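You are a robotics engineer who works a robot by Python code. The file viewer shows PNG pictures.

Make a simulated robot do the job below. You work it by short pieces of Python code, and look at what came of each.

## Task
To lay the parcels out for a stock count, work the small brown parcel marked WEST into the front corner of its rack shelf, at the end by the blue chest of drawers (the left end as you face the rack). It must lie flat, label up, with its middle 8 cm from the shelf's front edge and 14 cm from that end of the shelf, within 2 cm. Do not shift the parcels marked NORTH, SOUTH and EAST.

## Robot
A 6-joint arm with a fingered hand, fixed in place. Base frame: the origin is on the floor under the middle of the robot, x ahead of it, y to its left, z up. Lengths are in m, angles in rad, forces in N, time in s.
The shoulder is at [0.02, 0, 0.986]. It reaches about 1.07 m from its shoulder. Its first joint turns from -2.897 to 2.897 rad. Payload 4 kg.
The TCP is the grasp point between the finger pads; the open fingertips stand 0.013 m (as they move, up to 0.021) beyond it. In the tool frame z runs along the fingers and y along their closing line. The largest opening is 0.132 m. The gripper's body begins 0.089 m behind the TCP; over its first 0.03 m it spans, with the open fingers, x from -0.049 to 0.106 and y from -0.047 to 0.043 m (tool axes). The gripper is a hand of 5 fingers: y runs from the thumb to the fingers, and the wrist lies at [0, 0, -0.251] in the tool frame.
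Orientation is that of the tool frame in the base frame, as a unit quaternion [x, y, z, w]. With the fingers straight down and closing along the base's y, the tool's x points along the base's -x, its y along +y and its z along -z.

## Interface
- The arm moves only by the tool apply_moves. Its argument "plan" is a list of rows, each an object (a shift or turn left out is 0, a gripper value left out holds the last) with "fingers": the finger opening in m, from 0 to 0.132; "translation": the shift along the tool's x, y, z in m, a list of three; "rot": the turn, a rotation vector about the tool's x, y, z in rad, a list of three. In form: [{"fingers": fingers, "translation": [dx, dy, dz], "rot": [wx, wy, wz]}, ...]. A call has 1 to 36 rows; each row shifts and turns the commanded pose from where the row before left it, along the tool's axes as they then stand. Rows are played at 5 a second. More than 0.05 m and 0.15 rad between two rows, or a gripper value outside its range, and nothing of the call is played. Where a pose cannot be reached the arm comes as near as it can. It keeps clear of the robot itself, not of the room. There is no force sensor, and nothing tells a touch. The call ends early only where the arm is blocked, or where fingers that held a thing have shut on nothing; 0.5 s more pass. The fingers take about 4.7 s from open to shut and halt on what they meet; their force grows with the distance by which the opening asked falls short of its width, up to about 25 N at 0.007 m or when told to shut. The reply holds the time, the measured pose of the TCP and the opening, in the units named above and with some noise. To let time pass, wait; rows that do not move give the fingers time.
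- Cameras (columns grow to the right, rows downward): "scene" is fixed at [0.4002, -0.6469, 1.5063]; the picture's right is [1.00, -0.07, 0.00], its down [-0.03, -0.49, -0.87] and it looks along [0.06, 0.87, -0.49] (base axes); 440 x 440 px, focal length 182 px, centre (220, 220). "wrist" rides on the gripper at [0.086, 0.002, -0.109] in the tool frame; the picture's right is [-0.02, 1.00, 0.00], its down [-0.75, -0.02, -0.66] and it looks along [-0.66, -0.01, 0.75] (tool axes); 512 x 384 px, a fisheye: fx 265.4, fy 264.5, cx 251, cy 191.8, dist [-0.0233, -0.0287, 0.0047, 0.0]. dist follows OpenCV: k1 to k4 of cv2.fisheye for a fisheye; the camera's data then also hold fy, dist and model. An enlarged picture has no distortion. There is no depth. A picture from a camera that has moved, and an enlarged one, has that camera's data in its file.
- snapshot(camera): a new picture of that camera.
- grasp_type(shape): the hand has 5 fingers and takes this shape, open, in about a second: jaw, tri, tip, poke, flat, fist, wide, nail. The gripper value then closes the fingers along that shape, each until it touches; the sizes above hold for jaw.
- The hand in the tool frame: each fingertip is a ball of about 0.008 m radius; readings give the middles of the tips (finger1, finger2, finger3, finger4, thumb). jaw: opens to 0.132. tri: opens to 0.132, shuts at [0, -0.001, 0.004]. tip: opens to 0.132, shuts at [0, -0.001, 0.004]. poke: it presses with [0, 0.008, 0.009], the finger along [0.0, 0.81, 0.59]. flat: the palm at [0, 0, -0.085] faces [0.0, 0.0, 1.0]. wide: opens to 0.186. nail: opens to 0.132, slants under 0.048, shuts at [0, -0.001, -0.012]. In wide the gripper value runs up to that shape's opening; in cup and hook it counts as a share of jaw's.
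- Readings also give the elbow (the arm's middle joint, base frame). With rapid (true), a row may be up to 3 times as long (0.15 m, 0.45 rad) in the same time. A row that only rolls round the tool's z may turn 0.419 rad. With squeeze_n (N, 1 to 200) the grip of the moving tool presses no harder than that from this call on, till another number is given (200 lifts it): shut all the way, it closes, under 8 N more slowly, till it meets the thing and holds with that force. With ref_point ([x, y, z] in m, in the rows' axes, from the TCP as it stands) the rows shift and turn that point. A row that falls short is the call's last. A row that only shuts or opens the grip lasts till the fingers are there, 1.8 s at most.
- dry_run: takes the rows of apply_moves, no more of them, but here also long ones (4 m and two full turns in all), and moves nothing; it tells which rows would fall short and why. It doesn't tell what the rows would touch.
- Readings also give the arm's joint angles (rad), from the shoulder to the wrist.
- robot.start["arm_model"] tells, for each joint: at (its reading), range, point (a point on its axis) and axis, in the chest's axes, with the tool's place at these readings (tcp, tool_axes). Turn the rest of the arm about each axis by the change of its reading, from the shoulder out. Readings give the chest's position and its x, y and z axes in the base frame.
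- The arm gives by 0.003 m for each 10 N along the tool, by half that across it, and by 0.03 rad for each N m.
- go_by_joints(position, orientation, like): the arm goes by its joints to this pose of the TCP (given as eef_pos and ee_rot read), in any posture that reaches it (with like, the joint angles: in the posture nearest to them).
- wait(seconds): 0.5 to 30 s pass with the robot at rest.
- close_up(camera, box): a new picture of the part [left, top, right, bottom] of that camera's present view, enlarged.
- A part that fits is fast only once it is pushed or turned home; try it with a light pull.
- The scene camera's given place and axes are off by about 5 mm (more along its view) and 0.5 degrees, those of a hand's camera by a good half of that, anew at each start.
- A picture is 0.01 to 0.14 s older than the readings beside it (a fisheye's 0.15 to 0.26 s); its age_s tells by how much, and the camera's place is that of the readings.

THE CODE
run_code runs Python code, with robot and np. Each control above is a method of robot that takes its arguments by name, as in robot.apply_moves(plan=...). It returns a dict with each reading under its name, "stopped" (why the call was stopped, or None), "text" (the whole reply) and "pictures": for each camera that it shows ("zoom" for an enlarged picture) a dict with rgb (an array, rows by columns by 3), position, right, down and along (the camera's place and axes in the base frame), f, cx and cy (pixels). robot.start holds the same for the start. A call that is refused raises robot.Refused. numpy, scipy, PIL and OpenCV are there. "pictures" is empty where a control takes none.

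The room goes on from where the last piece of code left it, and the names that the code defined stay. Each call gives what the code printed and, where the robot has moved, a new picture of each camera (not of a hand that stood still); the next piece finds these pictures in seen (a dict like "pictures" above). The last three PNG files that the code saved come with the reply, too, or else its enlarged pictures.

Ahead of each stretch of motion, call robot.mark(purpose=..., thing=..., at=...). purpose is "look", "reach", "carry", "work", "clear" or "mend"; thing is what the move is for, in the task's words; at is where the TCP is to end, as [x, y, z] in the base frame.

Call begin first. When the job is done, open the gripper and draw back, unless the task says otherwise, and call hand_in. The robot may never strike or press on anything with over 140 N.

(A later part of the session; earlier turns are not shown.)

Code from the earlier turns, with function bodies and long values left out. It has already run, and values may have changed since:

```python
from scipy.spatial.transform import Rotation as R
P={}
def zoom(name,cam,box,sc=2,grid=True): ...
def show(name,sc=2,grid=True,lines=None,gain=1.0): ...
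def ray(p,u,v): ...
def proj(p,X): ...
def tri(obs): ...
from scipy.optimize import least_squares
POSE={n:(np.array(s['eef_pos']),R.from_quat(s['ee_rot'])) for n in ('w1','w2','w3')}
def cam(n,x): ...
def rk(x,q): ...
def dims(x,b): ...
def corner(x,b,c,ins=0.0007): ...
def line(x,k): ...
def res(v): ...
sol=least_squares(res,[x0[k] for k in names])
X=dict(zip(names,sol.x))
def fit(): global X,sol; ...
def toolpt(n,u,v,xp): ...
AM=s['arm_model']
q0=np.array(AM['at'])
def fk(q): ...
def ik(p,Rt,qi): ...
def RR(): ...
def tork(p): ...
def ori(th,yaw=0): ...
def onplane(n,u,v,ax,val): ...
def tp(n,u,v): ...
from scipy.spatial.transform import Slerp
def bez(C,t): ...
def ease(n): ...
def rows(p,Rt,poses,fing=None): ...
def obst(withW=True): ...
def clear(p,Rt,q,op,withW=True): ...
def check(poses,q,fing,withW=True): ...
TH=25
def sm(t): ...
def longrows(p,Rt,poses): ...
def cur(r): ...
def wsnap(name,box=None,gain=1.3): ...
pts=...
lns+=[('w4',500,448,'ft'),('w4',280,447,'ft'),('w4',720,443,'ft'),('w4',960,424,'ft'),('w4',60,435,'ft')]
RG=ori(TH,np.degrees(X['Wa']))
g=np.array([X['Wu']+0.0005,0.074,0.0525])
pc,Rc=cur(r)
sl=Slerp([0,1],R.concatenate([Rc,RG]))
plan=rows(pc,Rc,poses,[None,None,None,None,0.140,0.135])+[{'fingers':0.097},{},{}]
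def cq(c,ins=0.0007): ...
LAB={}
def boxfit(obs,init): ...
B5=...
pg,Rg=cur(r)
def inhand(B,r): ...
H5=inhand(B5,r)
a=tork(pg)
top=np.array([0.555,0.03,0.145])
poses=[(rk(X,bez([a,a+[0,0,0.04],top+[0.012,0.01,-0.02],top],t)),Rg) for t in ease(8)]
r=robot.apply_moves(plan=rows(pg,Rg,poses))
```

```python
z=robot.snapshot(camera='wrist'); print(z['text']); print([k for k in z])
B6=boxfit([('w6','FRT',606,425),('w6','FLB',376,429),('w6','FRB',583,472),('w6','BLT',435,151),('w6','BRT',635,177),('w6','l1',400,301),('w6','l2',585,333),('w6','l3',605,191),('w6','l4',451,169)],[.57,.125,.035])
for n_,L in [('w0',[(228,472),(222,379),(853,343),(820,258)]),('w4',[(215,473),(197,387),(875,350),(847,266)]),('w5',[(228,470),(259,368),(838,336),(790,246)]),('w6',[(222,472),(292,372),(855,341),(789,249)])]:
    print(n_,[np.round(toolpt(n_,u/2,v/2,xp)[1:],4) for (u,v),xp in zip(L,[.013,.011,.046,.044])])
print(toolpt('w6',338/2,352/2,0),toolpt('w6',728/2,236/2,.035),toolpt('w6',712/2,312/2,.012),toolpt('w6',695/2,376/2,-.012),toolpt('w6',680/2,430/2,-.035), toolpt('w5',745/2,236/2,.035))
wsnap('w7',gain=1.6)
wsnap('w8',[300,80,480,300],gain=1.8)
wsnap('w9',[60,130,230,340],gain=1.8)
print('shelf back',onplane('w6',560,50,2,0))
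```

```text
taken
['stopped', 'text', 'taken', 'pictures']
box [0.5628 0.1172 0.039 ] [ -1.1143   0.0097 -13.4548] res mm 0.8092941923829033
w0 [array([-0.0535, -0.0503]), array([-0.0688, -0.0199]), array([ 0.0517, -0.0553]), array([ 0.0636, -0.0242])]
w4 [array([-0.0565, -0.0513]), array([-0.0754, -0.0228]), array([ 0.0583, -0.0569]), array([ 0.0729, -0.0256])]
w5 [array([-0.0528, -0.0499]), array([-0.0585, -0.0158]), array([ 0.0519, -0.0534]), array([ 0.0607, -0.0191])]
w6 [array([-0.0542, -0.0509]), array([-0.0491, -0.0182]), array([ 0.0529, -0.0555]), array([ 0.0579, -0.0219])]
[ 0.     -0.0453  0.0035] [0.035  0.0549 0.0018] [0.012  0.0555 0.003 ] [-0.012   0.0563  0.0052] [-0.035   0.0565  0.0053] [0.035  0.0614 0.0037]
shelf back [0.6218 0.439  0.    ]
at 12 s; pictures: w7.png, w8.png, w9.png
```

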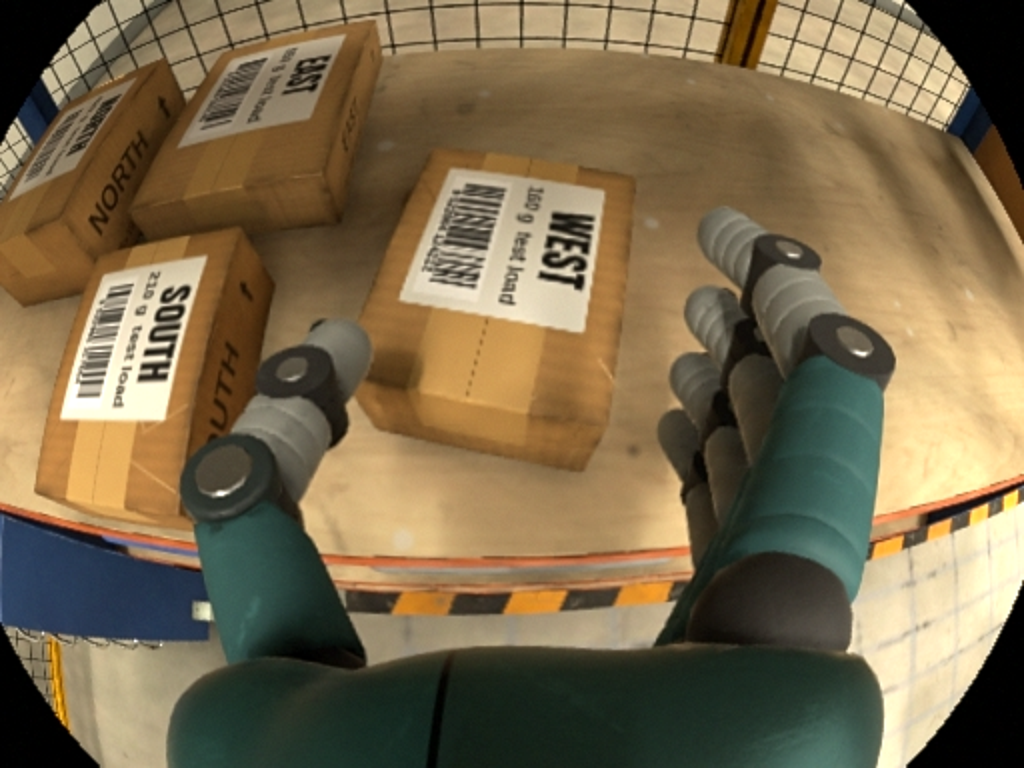

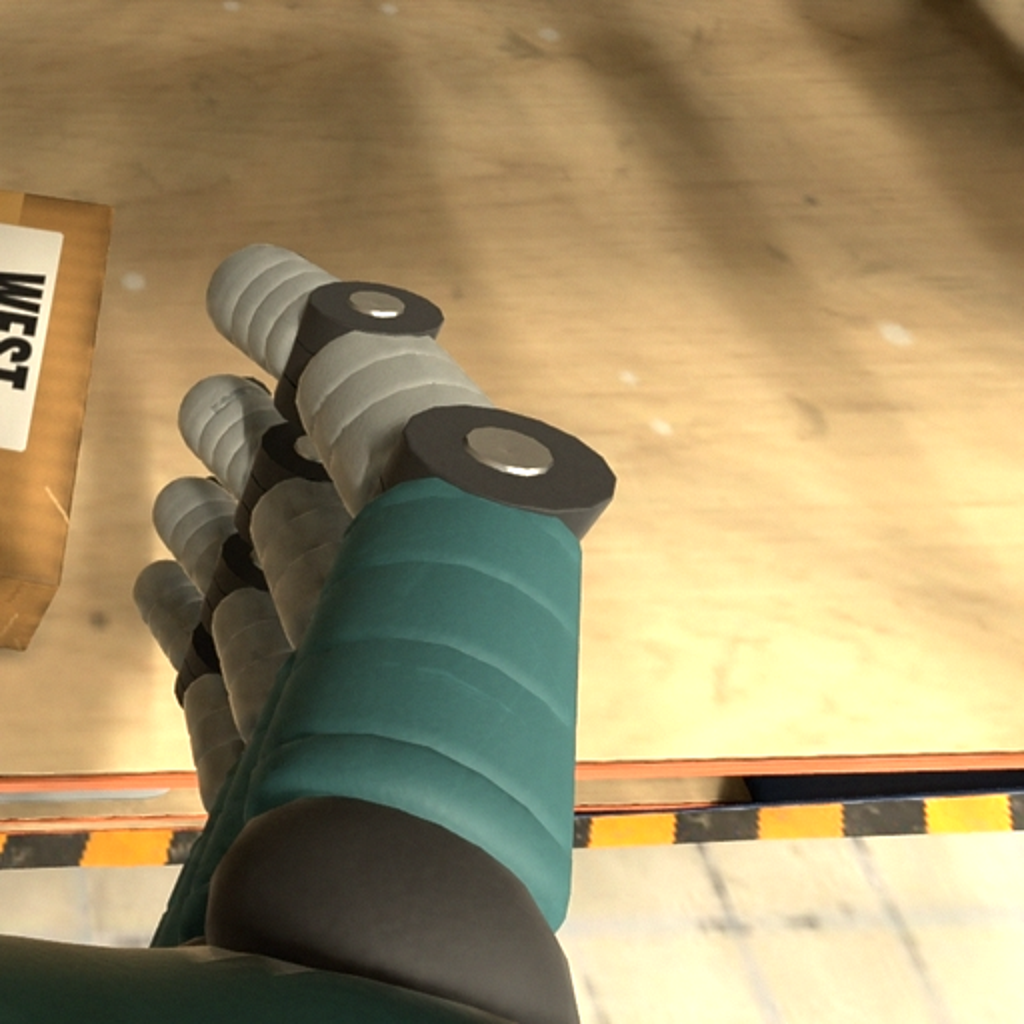

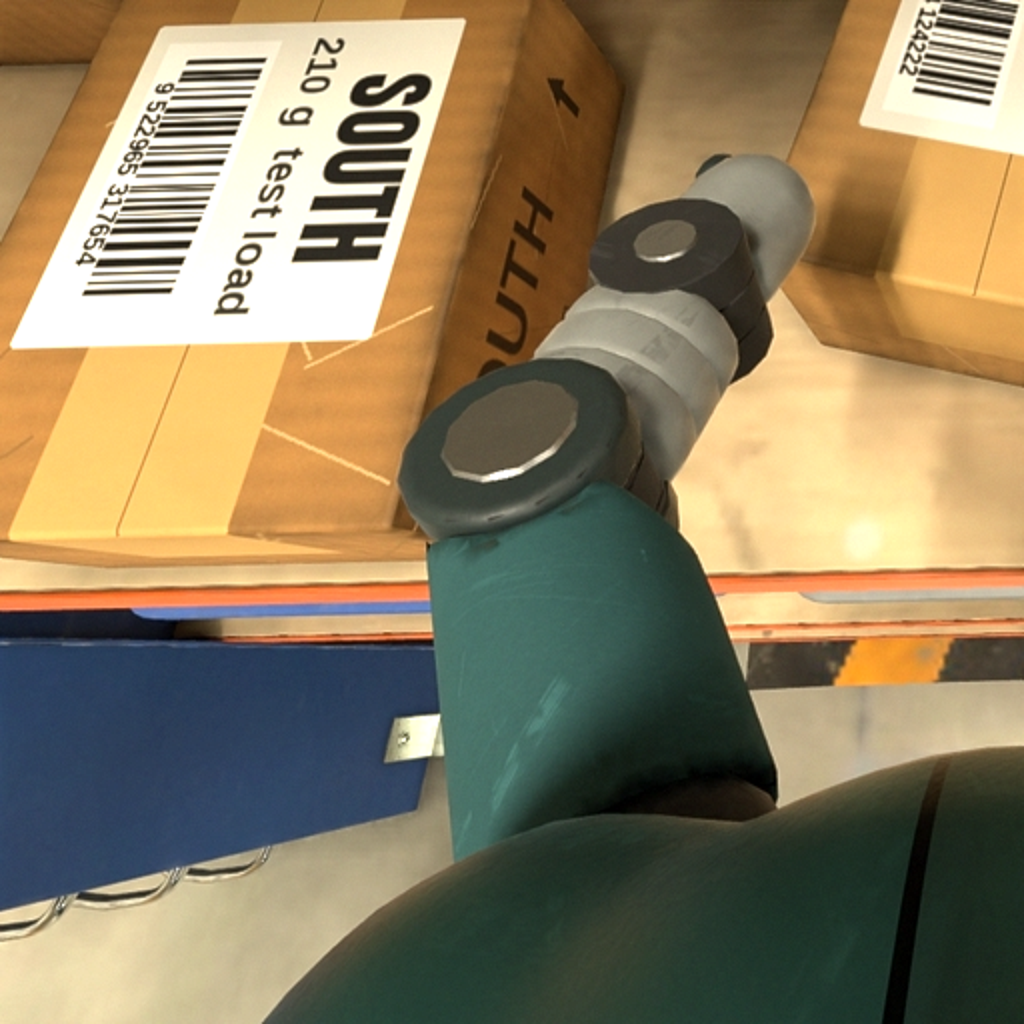

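```python
r=robot.wait(seconds=0.5); print(r['text']); print(tork(r['eef_pos']))
wsnap('w10',gain=1.5)
for n_ in ('w6','w7','w8','w9'): POSE[n_]=cur(r)
B6=boxfit([('w6','FRT',606,425),('w6','FLB',376,429),('w6','FRB',583,472),('w6','BLT',435,151),('w6','BRT',635,177),('w6','l1',400,301),('w6','l2',585,333),('w6','l3',605,191),('w6','l4',451,169)],[.57,.125,.035])
for b,c in [('S','BRT'),('S','BRB'),('S','FLT'),('S','BLT'),('E','FRB'),('E','BRT'),('N','FRB')]: print(b,c,proj(cam('w10',X),corner(X,b,c))*2)
```

```text
time: 12.1
eef_pos: [0.7088, 0.194, 0.9376]
ee_rot: [0.782, 0.319, 0.497, -0.201]
grip_width: 0.0975
shape: wide
fingertips: [[0.0344, 0.0564, 0.005], [0.0118, 0.0576, 0.0054], [-0.0122, 0.0574, 0.0046], [-0.0343, 0.0573, 0.0051], [0.0, -0.0579, 0.0033]]
joint angles: [0.044, 0.688, 0.0, 1.925, -0.771, -0.326, 0.841]
elbow: [0.3397, -0.0128, 1.3112]
chest position: [0.0, 0.0003, 0.9847]
chest axes: [[1.0, 0.0, 0.0], [0.0, 1.0, 0.0], [0.0, 0.0, 1.0]]
[0.5585 0.0342 0.1401]
box [0.5628 0.1172 0.039 ] [ -1.1143   0.0097 -13.4548] res mm 0.8092941923829033
S BRT [253.4754 221.0278]
S BRB [286.4722 278.2136]
S FLT [ 44.511  480.9773]
S BLT [110.6482 248.4572]
E FRB [351.2846 218.3255]
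E BRT [382.5785  19.6305]
N FRB [127.9227 280.613 ]
at 12 s; pictures: scene, wrist, w10.png
```

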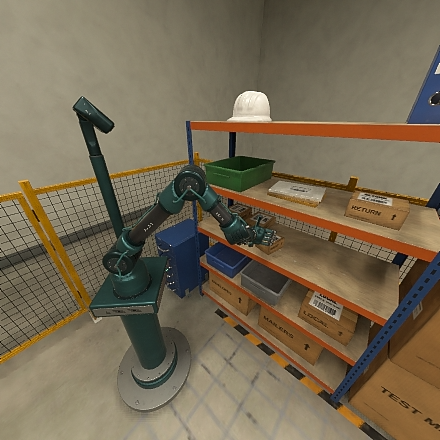

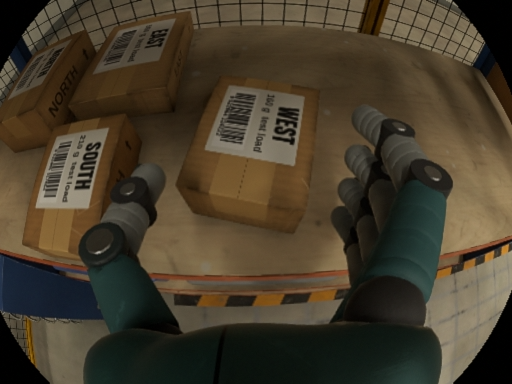

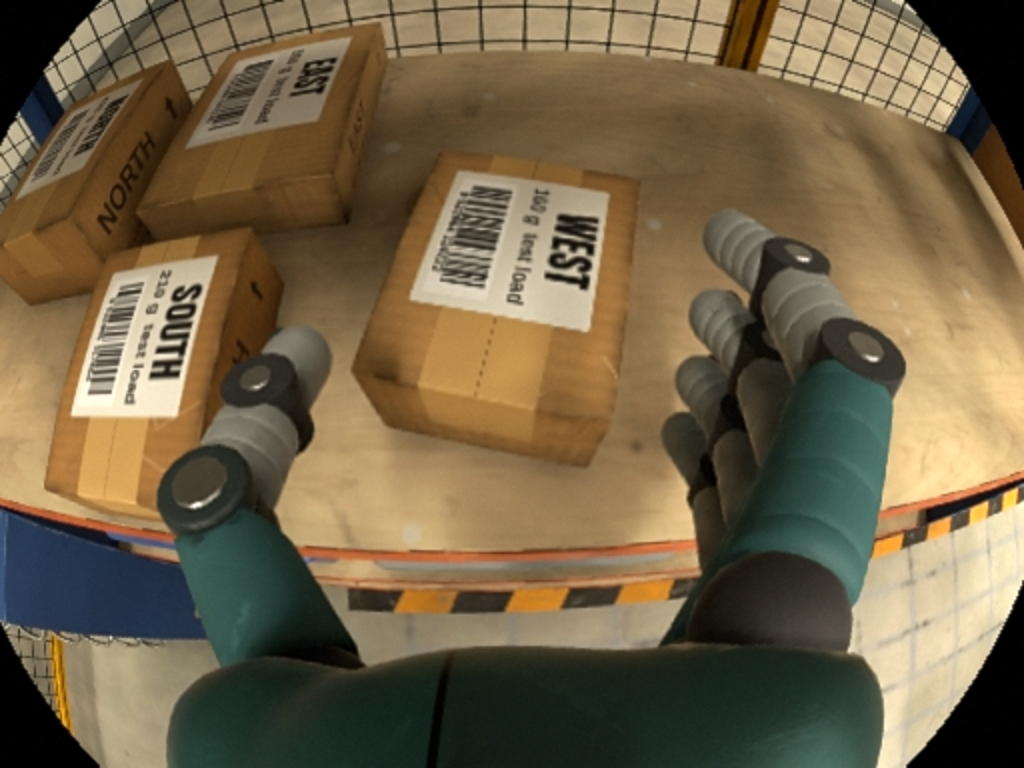

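```python
pts+=[('w10','S','BRT',251,226),('w10','S','BRB',284,282),('w10','S','FLT',44,488),('w10','E','FRB',348,223),('w10','E','BRT',381,23)]
lns+=[('w10',500,550,'ft'),('w10',320,547,'ft'),('w10',680,541,'ft'),('w10',960,495,'ft')]
fit()
B10=boxfit([('w10','FRT',611,420),('w10','FLT',352,370),('w10','FLB',386,427),('w10','FRB',587,466),('w10','BLT',442,153),('w10','BRT',640,180),('w10','l1',410,300),('w10','l2',589,332),('w10','l3',609,194),('w10','l4',459,171)],[.57,.125,.035])
def cyl(c,a,rad,h):
    a=a/np.linalg.norm(a); e1=np.cross(a,[.3,.5,.81]); e1/=np.linalg.norm(e1); e2=np.cross(a,e1)
    return np.array([c+a*t+rad*(np.cos(f)*e1+np.sin(f)*e2) for t in np.linspace(-h,h,9) for f in np.linspace(0,6.283,32)])
def axes(q):
    Rm=R.identity(); A=[]
    for i in range(7):
        a=np.array(AM['axis'][i]); A.append(Rm.apply(a))
        if np.linalg.norm(a)>.5: Rm=Rm*R.from_rotvec(a/np.linalg.norm(a)*(q[i]-q0[i]))
    return A
def clear(p,Rt,q,op,withW=True):
    J=fk(q)[2]; A=axes(q); z=Rt.apply([0,0,1])
    S={'cam':(p+Rt.apply([[x,y,zz] for x,zz in[(.109,-.127),(.094,-.1395),(.093,-.105),(.079,-.118)] for y in(-.014,.016)]),0),
       'j5':(cyl(J[4],A[4],.052,.058),0),'j6':(cyl(J[5],A[5],.041,.048),0),'neck':(cyl(p-.2*z,z,.04,.02),0),'body':(np.array([p-.112*z]),.055),
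       'th':(p+Rt.apply([[0,-op/2-.01,.003]]),.011),'f':(p+Rt.apply([[x,op/2+.008,.005] for x in(.035,0,-.035)]),.009),'fa':(np.array([J[3]+(J[4]-J[3])*t for t in(0,.3,.6)]),.07)}
    o=[]
    for n_,(c,rad) in S.items():
        c=tork(c)
        for k,(a,b) in obst(withW).items(): o.append((round(float(np.linalg.norm(c-np.clip(c,a,b),axis=1).min()-rad),3),n_,k))
    return sorted(o)[:3]
q=np.array(r['joint angles'])
for th in (48,50,53,55):
    print(th)
    check([(rk(X,[.56,.108,.058]),ori(th,-10)),(rk(X,[.55,.06,.133]),ori(th,-8)),(rk(X,[.36,.06,.133]),ori(th,0)),(rk(X,[.14,.065,.133]),ori(th,3)),(rk(X,[.14,.072,.058]),ori(th,3))],q,[.11]*5,False)
# camera housing as seen now by the scene camera
zoom('s11','scene',[245,205,281,241]); pc,Rc=cur(r)
cp=[(.109,-.127),(.094,-.1395),(.079,-.118),(.093,-.105)]
L=[(pc+Rc.apply([cp[i][0],y,cp[i][1]]),pc+Rc.apply([cp[(i+1)%4][0],y,cp[(i+1)%4][1]]),'red') for i in range(4) for y in(-.01,.014)]
Pk=P['s11']; P['s11']=cam('s11',X); show('s11',2,lines=L,gain=1.8); P['s11']=Pk
```

```text
sx=0.0046(0.0034) sy=-0.0031(0.0023) sz=0.0066(0.0035) sa=0.0016(0.0018) sb=0.0045(0.0021) sc=-0.0029(0.0029) wx=-0.0009(0.0018) wy=0.0004(0.0015) wz=-0.0001(0.0023) wa=-0.0040(0.0024) wb=0.0039(0.0019) wc=-0.0015(0.0028) ox=0.2905(0.0019) oy=0.5660(0.0015) oz=0.7977(0.0023) yaw=-0.7894(0.0030) zu=1.1472(0.0025) beam=0.0397(0.0008) Wu=0.5682(0.0015) Wv=0.1244(0.0006) Wa=-0.0038(0.0039) Su=0.3603(0.0012) Sv=0.0873(0.0006) Sa=0.0015(0.0037) Eu=0.3777(0.0014) Ev=0.3216(0.0012) Ea=0.0036(0.0041) Nu=0.1942(0.0011) Nv=0.2820(0.0010) Na=0.0017(0.0055) EL=0.2173(0.0016) EW=0.1600(0.0010) EH=0.0499(0.0007) NL=0.1996(0.0014) NW=0.1493(0.0011) NH=0.0904(0.0007)
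max res 4.008702027481501
box [0.5653 0.122  0.0333] [ -0.6302  -0.1796 -13.4963] res mm 0.9447777059628861
48
[0.56  0.108 0.058] [-0.21  0.79  1.61 -0.26  0.05  1.28] 0.0 [(0.022, 'f', 'shelf'), (0.029, 'j6', 'upper'), (0.036, 'j5', 'upper')]
[0.55  0.06  0.133] [-0.16  0.62  1.72 -0.32  0.12  1.24] 0.0 [(0.01, 'cam', 'upper'), (0.031, 'neck', 'upper'), (0.039, 'body', 'upper')]
[0.36  0.06  0.133] [-0.45  0.49  1.97 -0.22 -0.02  1.31] 0.0 [(0.01, 'cam', 'upper'), (0.032, 'neck', 'upper'), (0.037, 'f', 'S')]
[0.14  0.065 0.133] [-0.92  0.47  2.01  0.06 -0.07  1.64] 0.0 [(0.01, 'cam', 'upper'), (0.028, 'neck', 'upper'), (0.031, 'th', 'post')]
[0.14  0.072 0.058] [-0.92  0.61  2.04  0.06 -0.23  1.65] 0.0 [(0.022, 'f', 'shelf'), (0.035, 'th', 'post'), (0.045, 'th', 'shelf')]
50
[0.56  0.108 0.058] [-0.21  0.79  1.58 -0.25  0.1   1.29] 0.0 [(0.021, 'j6', 'upper'), (0.023, 'f', 'shelf'), (0.03, 'j5', 'upper')]
[0.55  0.06  0.133] [-0.17  0.62  1.7  -0.3   0.18  1.25] 0.0 [(0.01, 'cam', 'upper'), (0.025, 'neck', 'upper'), (0.037, 'body', 'upper')]
[0.36  0.06  0.133] [-0.45  0.49  1.95 -0.21  0.03  1.32] 0.0 [(0.01, 'cam', 'upper'), (0.026, 'neck', 'upper'), (0.037, 'body', 'upper')]
[0.14  0.065 0.133] [-0.92  0.47  1.99  0.05 -0.01  1.63] 0.0 [(0.01, 'cam', 'upper'), (0.022, 'neck', 'upper'), (0.031, 'th', 'post')]
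[0.14  0.072 0.058] [-0.91  0.6   2.01  0.05 -0.17  1.64] 0.0 [(0.023, 'f', 'shelf'), (0.035, 'th', 'post'), (0.045, 'th', 'shelf')]
53
[0.56  0.108 0.058] [-0.22  0.8   1.54 -0.23  0.19  1.3 ] 0.0 [(0.009, 'j6', 'upper'), (0.022, 'j5', 'upper'), (0.024, 'f', 'shelf')]
[0.55  0.06  0.133] [-0.18  0.62  1.66 -0.28  0.26  1.26] 0.0 [(0.009, 'cam', 'upper'), (0.015, 'neck', 'upper'), (0.031, 'j6', 'upper')]
[0.36  0.06  0.133] [-0.46  0.49  1.91 -0.19  0.12  1.33] 0.0 [(0.009, 'cam', 'upper'), (0.016, 'neck', 'upper'), (0.033, 'body', 'upper')]
[0.14  0.065 0.133] [-0.91  0.47  1.95  0.05  0.08  1.63] 0.0 [(0.009, 'cam', 'upper'), (0.012, 'neck', 'upper'), (0.031, 'th', 'post')]
[0.14  0.072 0.058] [-0.91  0.6   1.98  0.05 -0.08  1.64] 0.0 [(0.024, 'f', 'shelf'), (0.035, 'th', 'post'), (0.044, 'j5', 'upper')]
55
[0.56  0.108 0.058] [-0.23  0.8   1.51 -0.22  0.24  1.31] 0.0 [(0.003, 'j6', 'upper'), (0.016, 'j5', 'upper'), (0.025, 'f', 'shelf')]
[0.55  0.06  0.133] [-0.18  0.63  1.63 -0.27  0.31  1.27] 0.0 [(0.009, 'cam', 'upper'), (0.009, 'neck', 'upper'), (0.024, 'j6', 'upper')]
[0.36  0.06  0.133] [-0.47  0.5   1.88 -0.18  0.17  1.34] 0.0 [(0.009, 'cam', 'upper'), (0.01, 'neck', 'upper'), (0.03, 'body', 'upper')]
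[0.14  0.065 0.133] [-0.91  0.47  1.92  0.05  0.13  1.63] 0.0 [(0.006, 'neck', 'upper'), (0.009, 'cam', 'upper'), (0.03, 'body', 'upper')]
[0.14  0.072 0.058] [-0.91  0.6   1.95  0.04 -0.02  1.63] 0.0 [(0.025, 'f', 'shelf'), (0.035, 'th', 'post'), (0.037, 'j6', 'upper')]
at 12 s; pictures: s11.png
```

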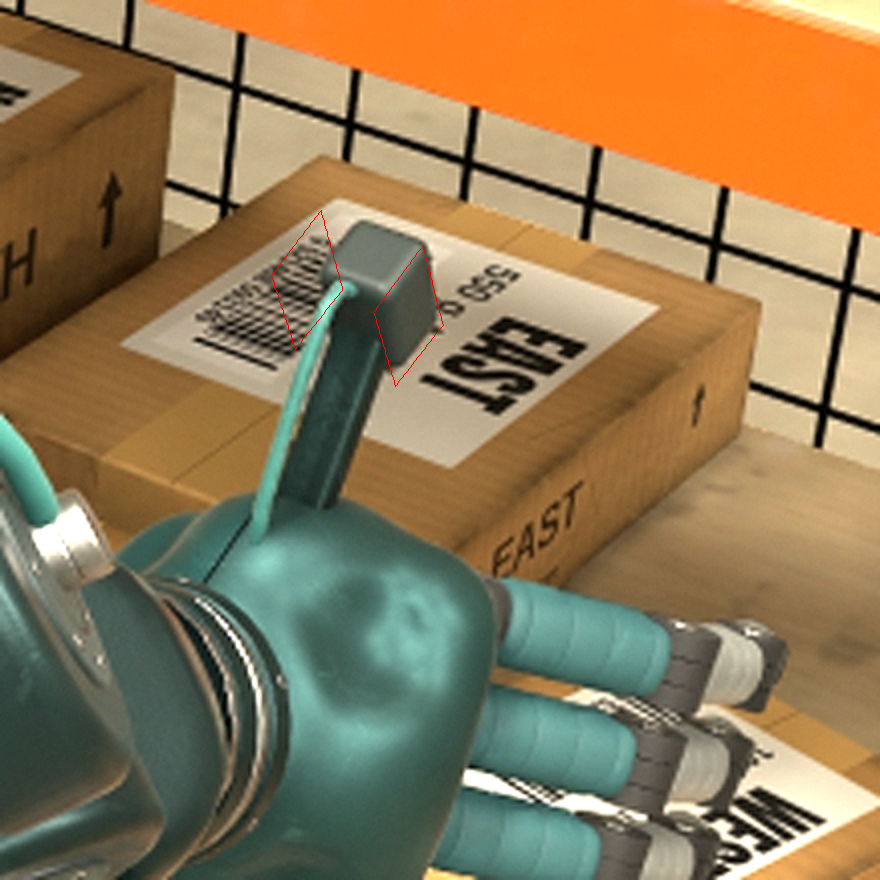

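```python
X['Wu0'],X['Wv0']=X['Wu'],X['Wv']
RG=ori(50,-10.5); g=np.array([0.5637,0.113,0.055]); pc,Rc=cur(r); a=tork(pc)
zr=RR().inv().apply(RG.apply([0,0,1])); via=g-0.08*zr
ts=np.array([.008,.025,.05,.08,.11,.145,.185,.23,.29,.37,.47,.59,.72,.84,.93,.98,1.0])
rs=np.clip(np.r_[ease(11),np.ones(6)],0,1); sl=Slerp([0,1],R.concatenate([Rc,RG]))
poses=[(rk(X,bez([a,via,g],t)),sl(k)) for t,k in zip(ts,rs)]
fing=[0.16]*len(ts)
check(poses,np.array(r['joint angles']),fing,False)
plan=rows(pc,Rc,poses,fing); d=robot.dry_run(plan=plan); print(d['text'])
if 'every row is in reach' in d['text']:
    robot.mark(purpose='mend',thing='parcel marked WEST',at=rk(X,g).tolist())
    r=robot.apply_moves(plan=plan); print(r['text']); print(tork(r['eef_pos']))
    import time; time.sleep(0.3)
    wsnap('w11',gain=1.5); zoom('s12','scene',[205,170,305,270])
```

```text
[0.559 0.035 0.14 ] [ 0.04  0.68  1.92 -0.76 -0.32  0.86] 0.0 [(0.033, 'cam', 'upper'), (0.081, 'th', 'S'), (0.082, 'body', 'upper')]
[0.558 0.036 0.139] [ 0.03  0.67  1.91 -0.72 -0.3   0.89] 0.0 [(0.028, 'cam', 'upper'), (0.079, 'body', 'upper'), (0.08, 'th', 'S')]
[0.558 0.038 0.137] [ 0.    0.65  1.9  -0.65 -0.26  0.95] 0.0 [(0.02, 'cam', 'upper'), (0.074, 'body', 'upper'), (0.079, 'th', 'S')]
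[0.558 0.04  0.136] [-0.02  0.64  1.89 -0.58 -0.21  1.01] 0.0 [(0.014, 'cam', 'upper'), (0.069, 'body', 'upper'), (0.078, 'th', 'S')]
[0.558 0.041 0.134] [-0.05  0.62  1.87 -0.52 -0.15  1.07] 0.0 [(0.013, 'cam', 'upper'), (0.064, 'body', 'upper'), (0.077, 'th', 'S')]
[0.558 0.043 0.132] [-0.07  0.62  1.84 -0.46 -0.1   1.12] 0.0 [(0.013, 'cam', 'upper'), (0.059, 'body', 'upper'), (0.075, 'neck', 'upper')]
[0.558 0.046 0.13 ] [-0.1   0.61  1.82 -0.41 -0.04  1.17] 0.0 [(0.014, 'cam', 'upper'), (0.055, 'body', 'upper'), (0.064, 'neck', 'upper')]
[0.557 0.049 0.127] [-0.12  0.61  1.78 -0.35  0.03  1.21] 0.0 [(0.016, 'cam', 'upper'), (0.052, 'body', 'upper'), (0.053, 'neck', 'upper')]
[0.557 0.053 0.123] [-0.15  0.62  1.75 -0.31  0.09  1.24] 0.0 [(0.02, 'cam', 'upper'), (0.043, 'neck', 'upper'), (0.051, 'body', 'upper')]
[0.557 0.058 0.117] [-0.16  0.64  1.72 -0.28  0.12  1.27] 0.0 [(0.025, 'cam', 'upper'), (0.037, 'neck', 'upper'), (0.043, 'j6', 'upper')]
[0.558 0.066 0.109] [-0.18  0.66  1.7  -0.27  0.13  1.28] 0.0 [(0.033, 'cam', 'upper'), (0.034, 'j6', 'upper'), (0.035, 'neck', 'upper')]
[0.558 0.075 0.099] [-0.18  0.69  1.67 -0.26  0.12  1.28] 0.0 [(0.025, 'j6', 'upper'), (0.034, 'neck', 'upper'), (0.044, 'cam', 'upper')]
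[0.56  0.086 0.086] [-0.19  0.72  1.64 -0.26  0.12  1.29] 0.0 [(0.019, 'j6', 'upper'), (0.035, 'neck', 'upper'), (0.045, 'th', 'S')]
[0.561 0.097 0.074] [-0.2   0.76  1.61 -0.25  0.11  1.29] 0.0 [(0.016, 'j6', 'upper'), (0.038, 'f', 'shelf'), (0.041, 'j5', 'upper')]
[0.562 0.106 0.063] [-0.21  0.78  1.58 -0.25  0.11  1.29] 0.0 [(0.018, 'j6', 'upper'), (0.028, 'f', 'shelf'), (0.033, 'j5', 'upper')]
[0.563 0.111 0.057] [-0.21  0.8   1.57 -0.25  0.11  1.3 ] 0.0 [(0.019, 'j6', 'upper'), (0.022, 'f', 'shelf'), (0.027, 'j5', 'upper')]
[0.564 0.113 0.055] [-0.21  0.81  1.56 -0.25  0.11  1.3 ] 0.0 [(0.02, 'f', 'shelf'), (0.021, 'j6', 'upper'), (0.025, 'j5', 'upper')]
every row is in reach
fingertips at the last pose, as now bent (base frame): [[0.824, 0.215, 0.872], [0.81, 0.205, 0.857], [0.795, 0.195, 0.841], [0.78, 0.185, 0.827], [0.736, 0.295, 0.851]]
time: 15.7
eef_pos: [0.7679, 0.2448, 0.8536]
ee_rot: [0.898, 0.277, 0.329, -0.099]
grip_width: 0.1602
shape: wide
fingertips: [[0.0351, 0.0884, -0.0028], [0.0119, 0.0883, -0.004], [-0.0118, 0.0878, -0.0033], [-0.0352, 0.0886, -0.0043], [-0.0002, -0.0895, -0.0055]]
joint angles: [-0.215, 0.803, 0.0, 1.569, -0.243, 0.101, 1.295]
elbow: [0.3678, 0.0729, 1.2728]
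joints allow a turn about the tool's z of: [1.571, -4.189]
chest position: [0.0, 0.0003, 0.9847]
chest axes: [[1.0, 0.0, 0.0], [0.0, 1.0, 0.0], [0.0, 0.0, 1.0]]
[0.5643 0.1127 0.0559]
at 16 s; pictures: scene, wrist, w11.png, s12.png
```

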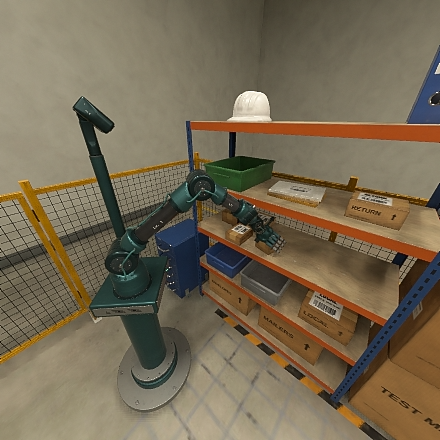

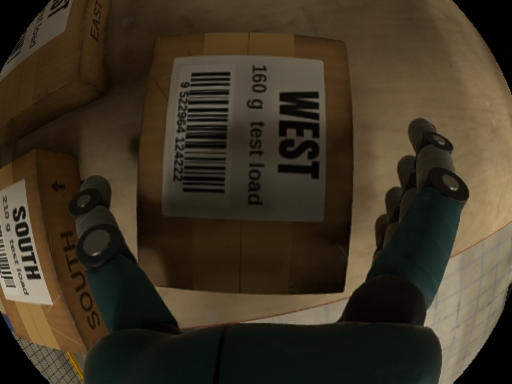

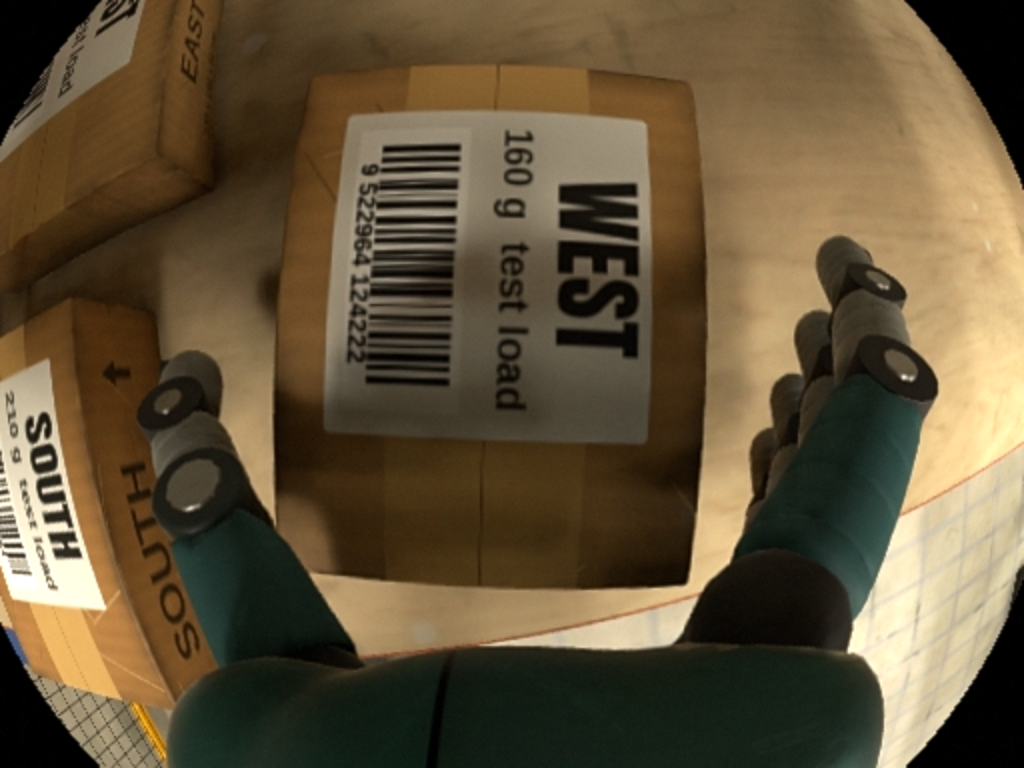

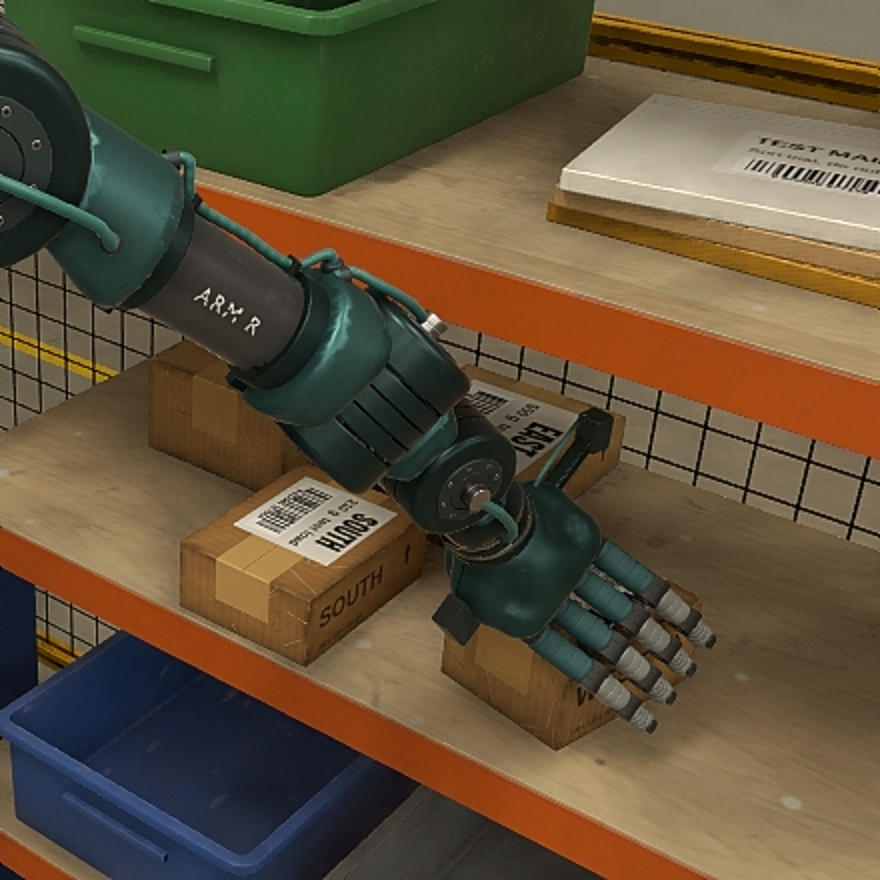

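```python
B11=boxfit([('w11','FRT',689,585),('w11','BLT',311,76),('w11','BRT',691,81),('w11','l1',323,432),('w11','l2',647,443),('w11','l3',646,120),('w11','l4',348,114)],[.57,.125,.035])
print(inhand(B11,r)[0])
robot.mark(purpose='mend',thing='parcel marked WEST',at=rk(X,g).tolist())
r=robot.apply_moves(plan=[{'fingers':0.0},{},{},{},{}],squeeze_n=25); print(r['text'])
time.sleep(0.3)
wsnap('w12',gain=1.8); zoom('s13','scene',[240,210,300,270])
```

```text
box [0.5651 0.1234 0.0329] [ -1.1289  -0.6216 -13.5933] res mm 0.726518382300402
[-0.0067 -0.0013  0.0244]
time: 19.0
eef_pos: [0.768, 0.2433, 0.8549]
ee_rot: [0.897, 0.276, 0.332, -0.096]
grip_width: 0.1127
shape: wide
fingertips: [[0.0352, 0.0544, 0.0055], [0.012, 0.0601, 0.0044], [-0.0127, 0.0594, 0.0056], [-0.0354, 0.0727, 0.0056], [-0.0004, -0.0667, 0.0061]]
joint angles: [-0.218, 0.799, 0.0, 1.573, -0.232, 0.096, 1.295]
elbow: [0.3686, 0.0794, 1.2732]
joints allow a turn about the tool's z of: [1.571, -4.189]
chest position: [-0.0001, 0.0003, 0.9847]
chest axes: [[1.0, 0.0, 0.0001], [0.0, 1.0, 0.0], [-0.0001, 0.0, 1.0]]
at 19 s; pictures: scene, wrist, w12.png, s13.png
```

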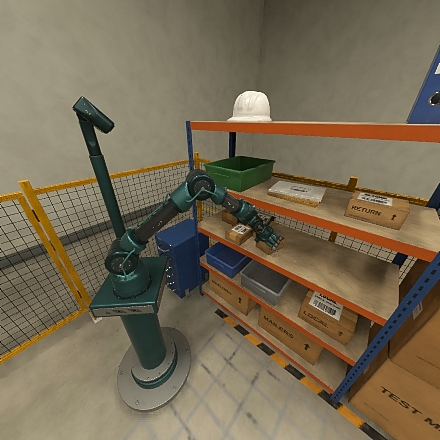

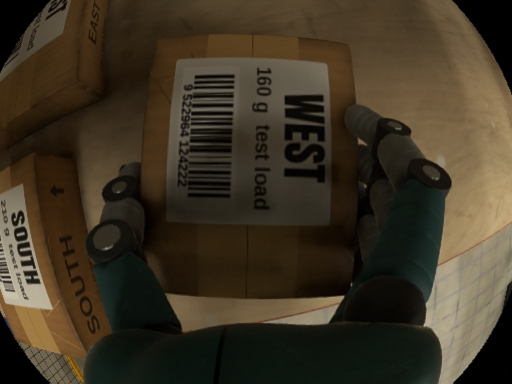

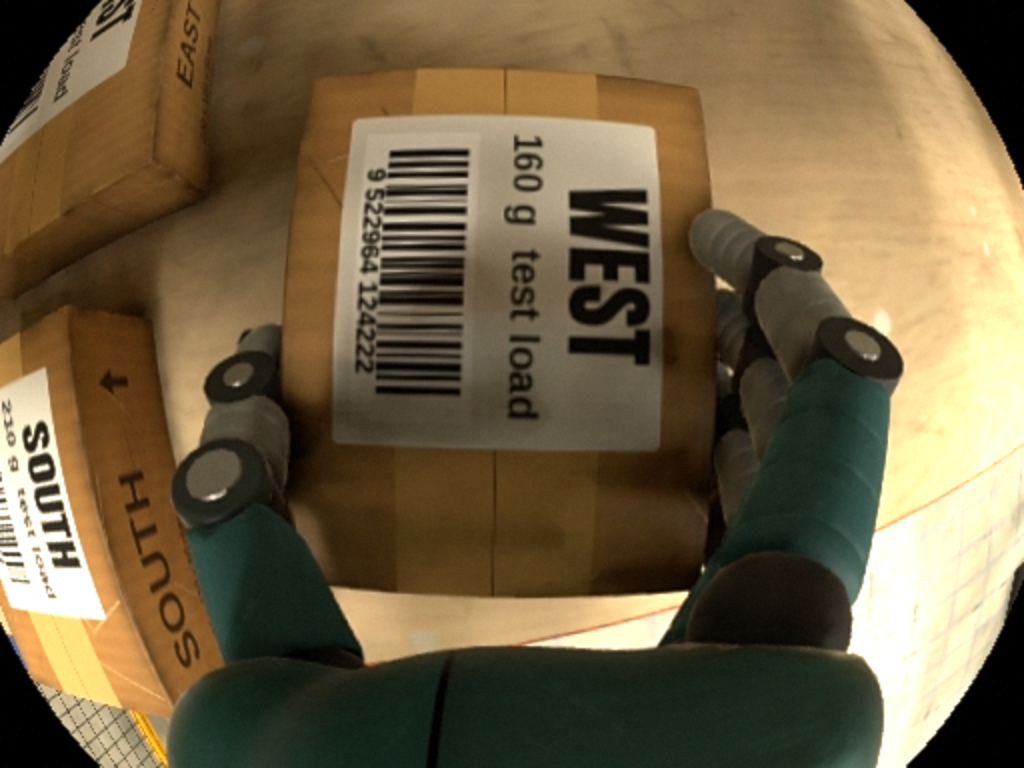

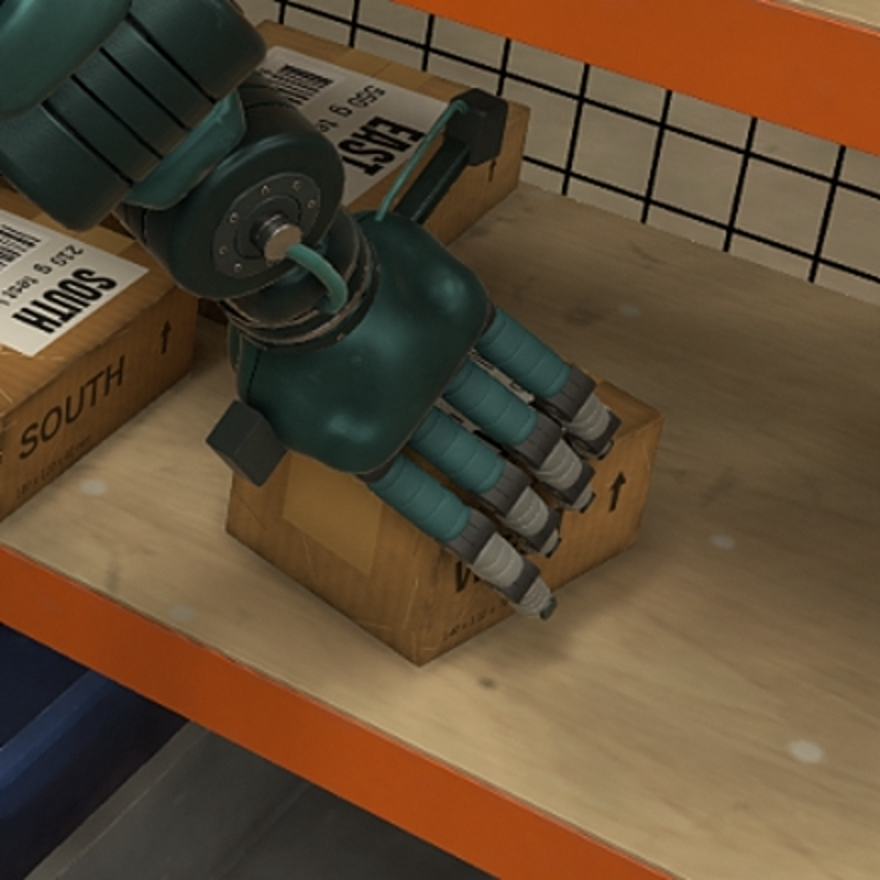

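```python
B12=boxfit([('w12','BLT',315,80),('w12','BRT',699,89),('w12','l1',333,443),('w12','l2',659,451),('w12','l3',655,128),('w12','l4',353,119)],[.57,.125,.035])
H12=inhand(B12,r); print(H12[0])
cmd=(rk(X,g),RG)
top=np.array([0.56,0.097,0.080])
poses=[(rk(X,bez([g,g+[0,-0.004,0.012],top],t)),RG) for t in ease(5)]
check(poses,np.array(r['joint angles']),[.11]*5,False)
robot.mark(purpose='carry',thing='parcel marked WEST',at=rk(X,top).tolist())
r=robot.apply_moves(plan=rows(*cmd,poses)); print(r['text']); print(tork(r['eef_pos']),np.degrees((cur(r)[1]*RG.inv()).as_rotvec()))
time.sleep(0.3)
wsnap('w13',gain=1.8); zoom('s14','scene',[235,205,295,265])
```

```text
box [0.5673 0.1223 0.0363] [ -0.8093   0.2399 -13.264 ] res mm 0.825223082620688
[-0.0054 -0.0003  0.0229]
[0.564 0.112 0.058] [-0.21  0.8   1.56 -0.25  0.11  1.3 ] 0.0 [(0.019, 'j6', 'upper'), (0.022, 'f', 'shelf'), (0.027, 'j5', 'upper')]
[0.563 0.109 0.064] [-0.21  0.79  1.57 -0.25  0.12  1.3 ] 0.0 [(0.016, 'j6', 'upper'), (0.029, 'f', 'shelf'), (0.03, 'j5', 'upper')]
[0.562 0.105 0.071] [-0.21  0.77  1.59 -0.25  0.12  1.3 ] 0.0 [(0.013, 'j6', 'upper'), (0.034, 'j5', 'upper'), (0.035, 'f', 'shelf')]
[0.561 0.099 0.077] [-0.21  0.75  1.6  -0.25  0.12  1.29] 0.0 [(0.012, 'j6', 'upper'), (0.039, 'neck', 'upper'), (0.04, 'j5', 'upper')]
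[0.56  0.097 0.08 ] [-0.2   0.75  1.61 -0.25  0.12  1.29] 0.0 [(0.013, 'j6', 'upper'), (0.037, 'neck', 'upper'), (0.042, 'j5', 'upper')]
time: 20.4
eef_pos: [0.7532, 0.2378, 0.8787]
ee_rot: [0.897, 0.277, 0.329, -0.1]
grip_width: 0.1119
shape: wide
fingertips: [[0.0352, 0.0544, 0.0055], [0.012, 0.0601, 0.0044], [-0.0127, 0.0594, 0.0056], [-0.0354, 0.0727, 0.0056], [-0.0009, -0.0659, 0.005]]
joint angles: [-0.208, 0.742, 0.0, 1.618, -0.246, 0.115, 1.295]
elbow: [0.3497, 0.0711, 1.2941]
joints allow a turn about the tool's z of: [1.571, -4.189]
chest position: [0.0, 0.0003, 0.9847]
chest axes: [[1.0, 0.0, 0.0], [0.0, 1.0, 0.0], [0.0, 0.0, 1.0]]
[0.5589 0.0973 0.081 ] [-0.0044 -0.2852 -0.0083]
at 20 s; pictures: scene, wrist, w13.png, s14.png
```

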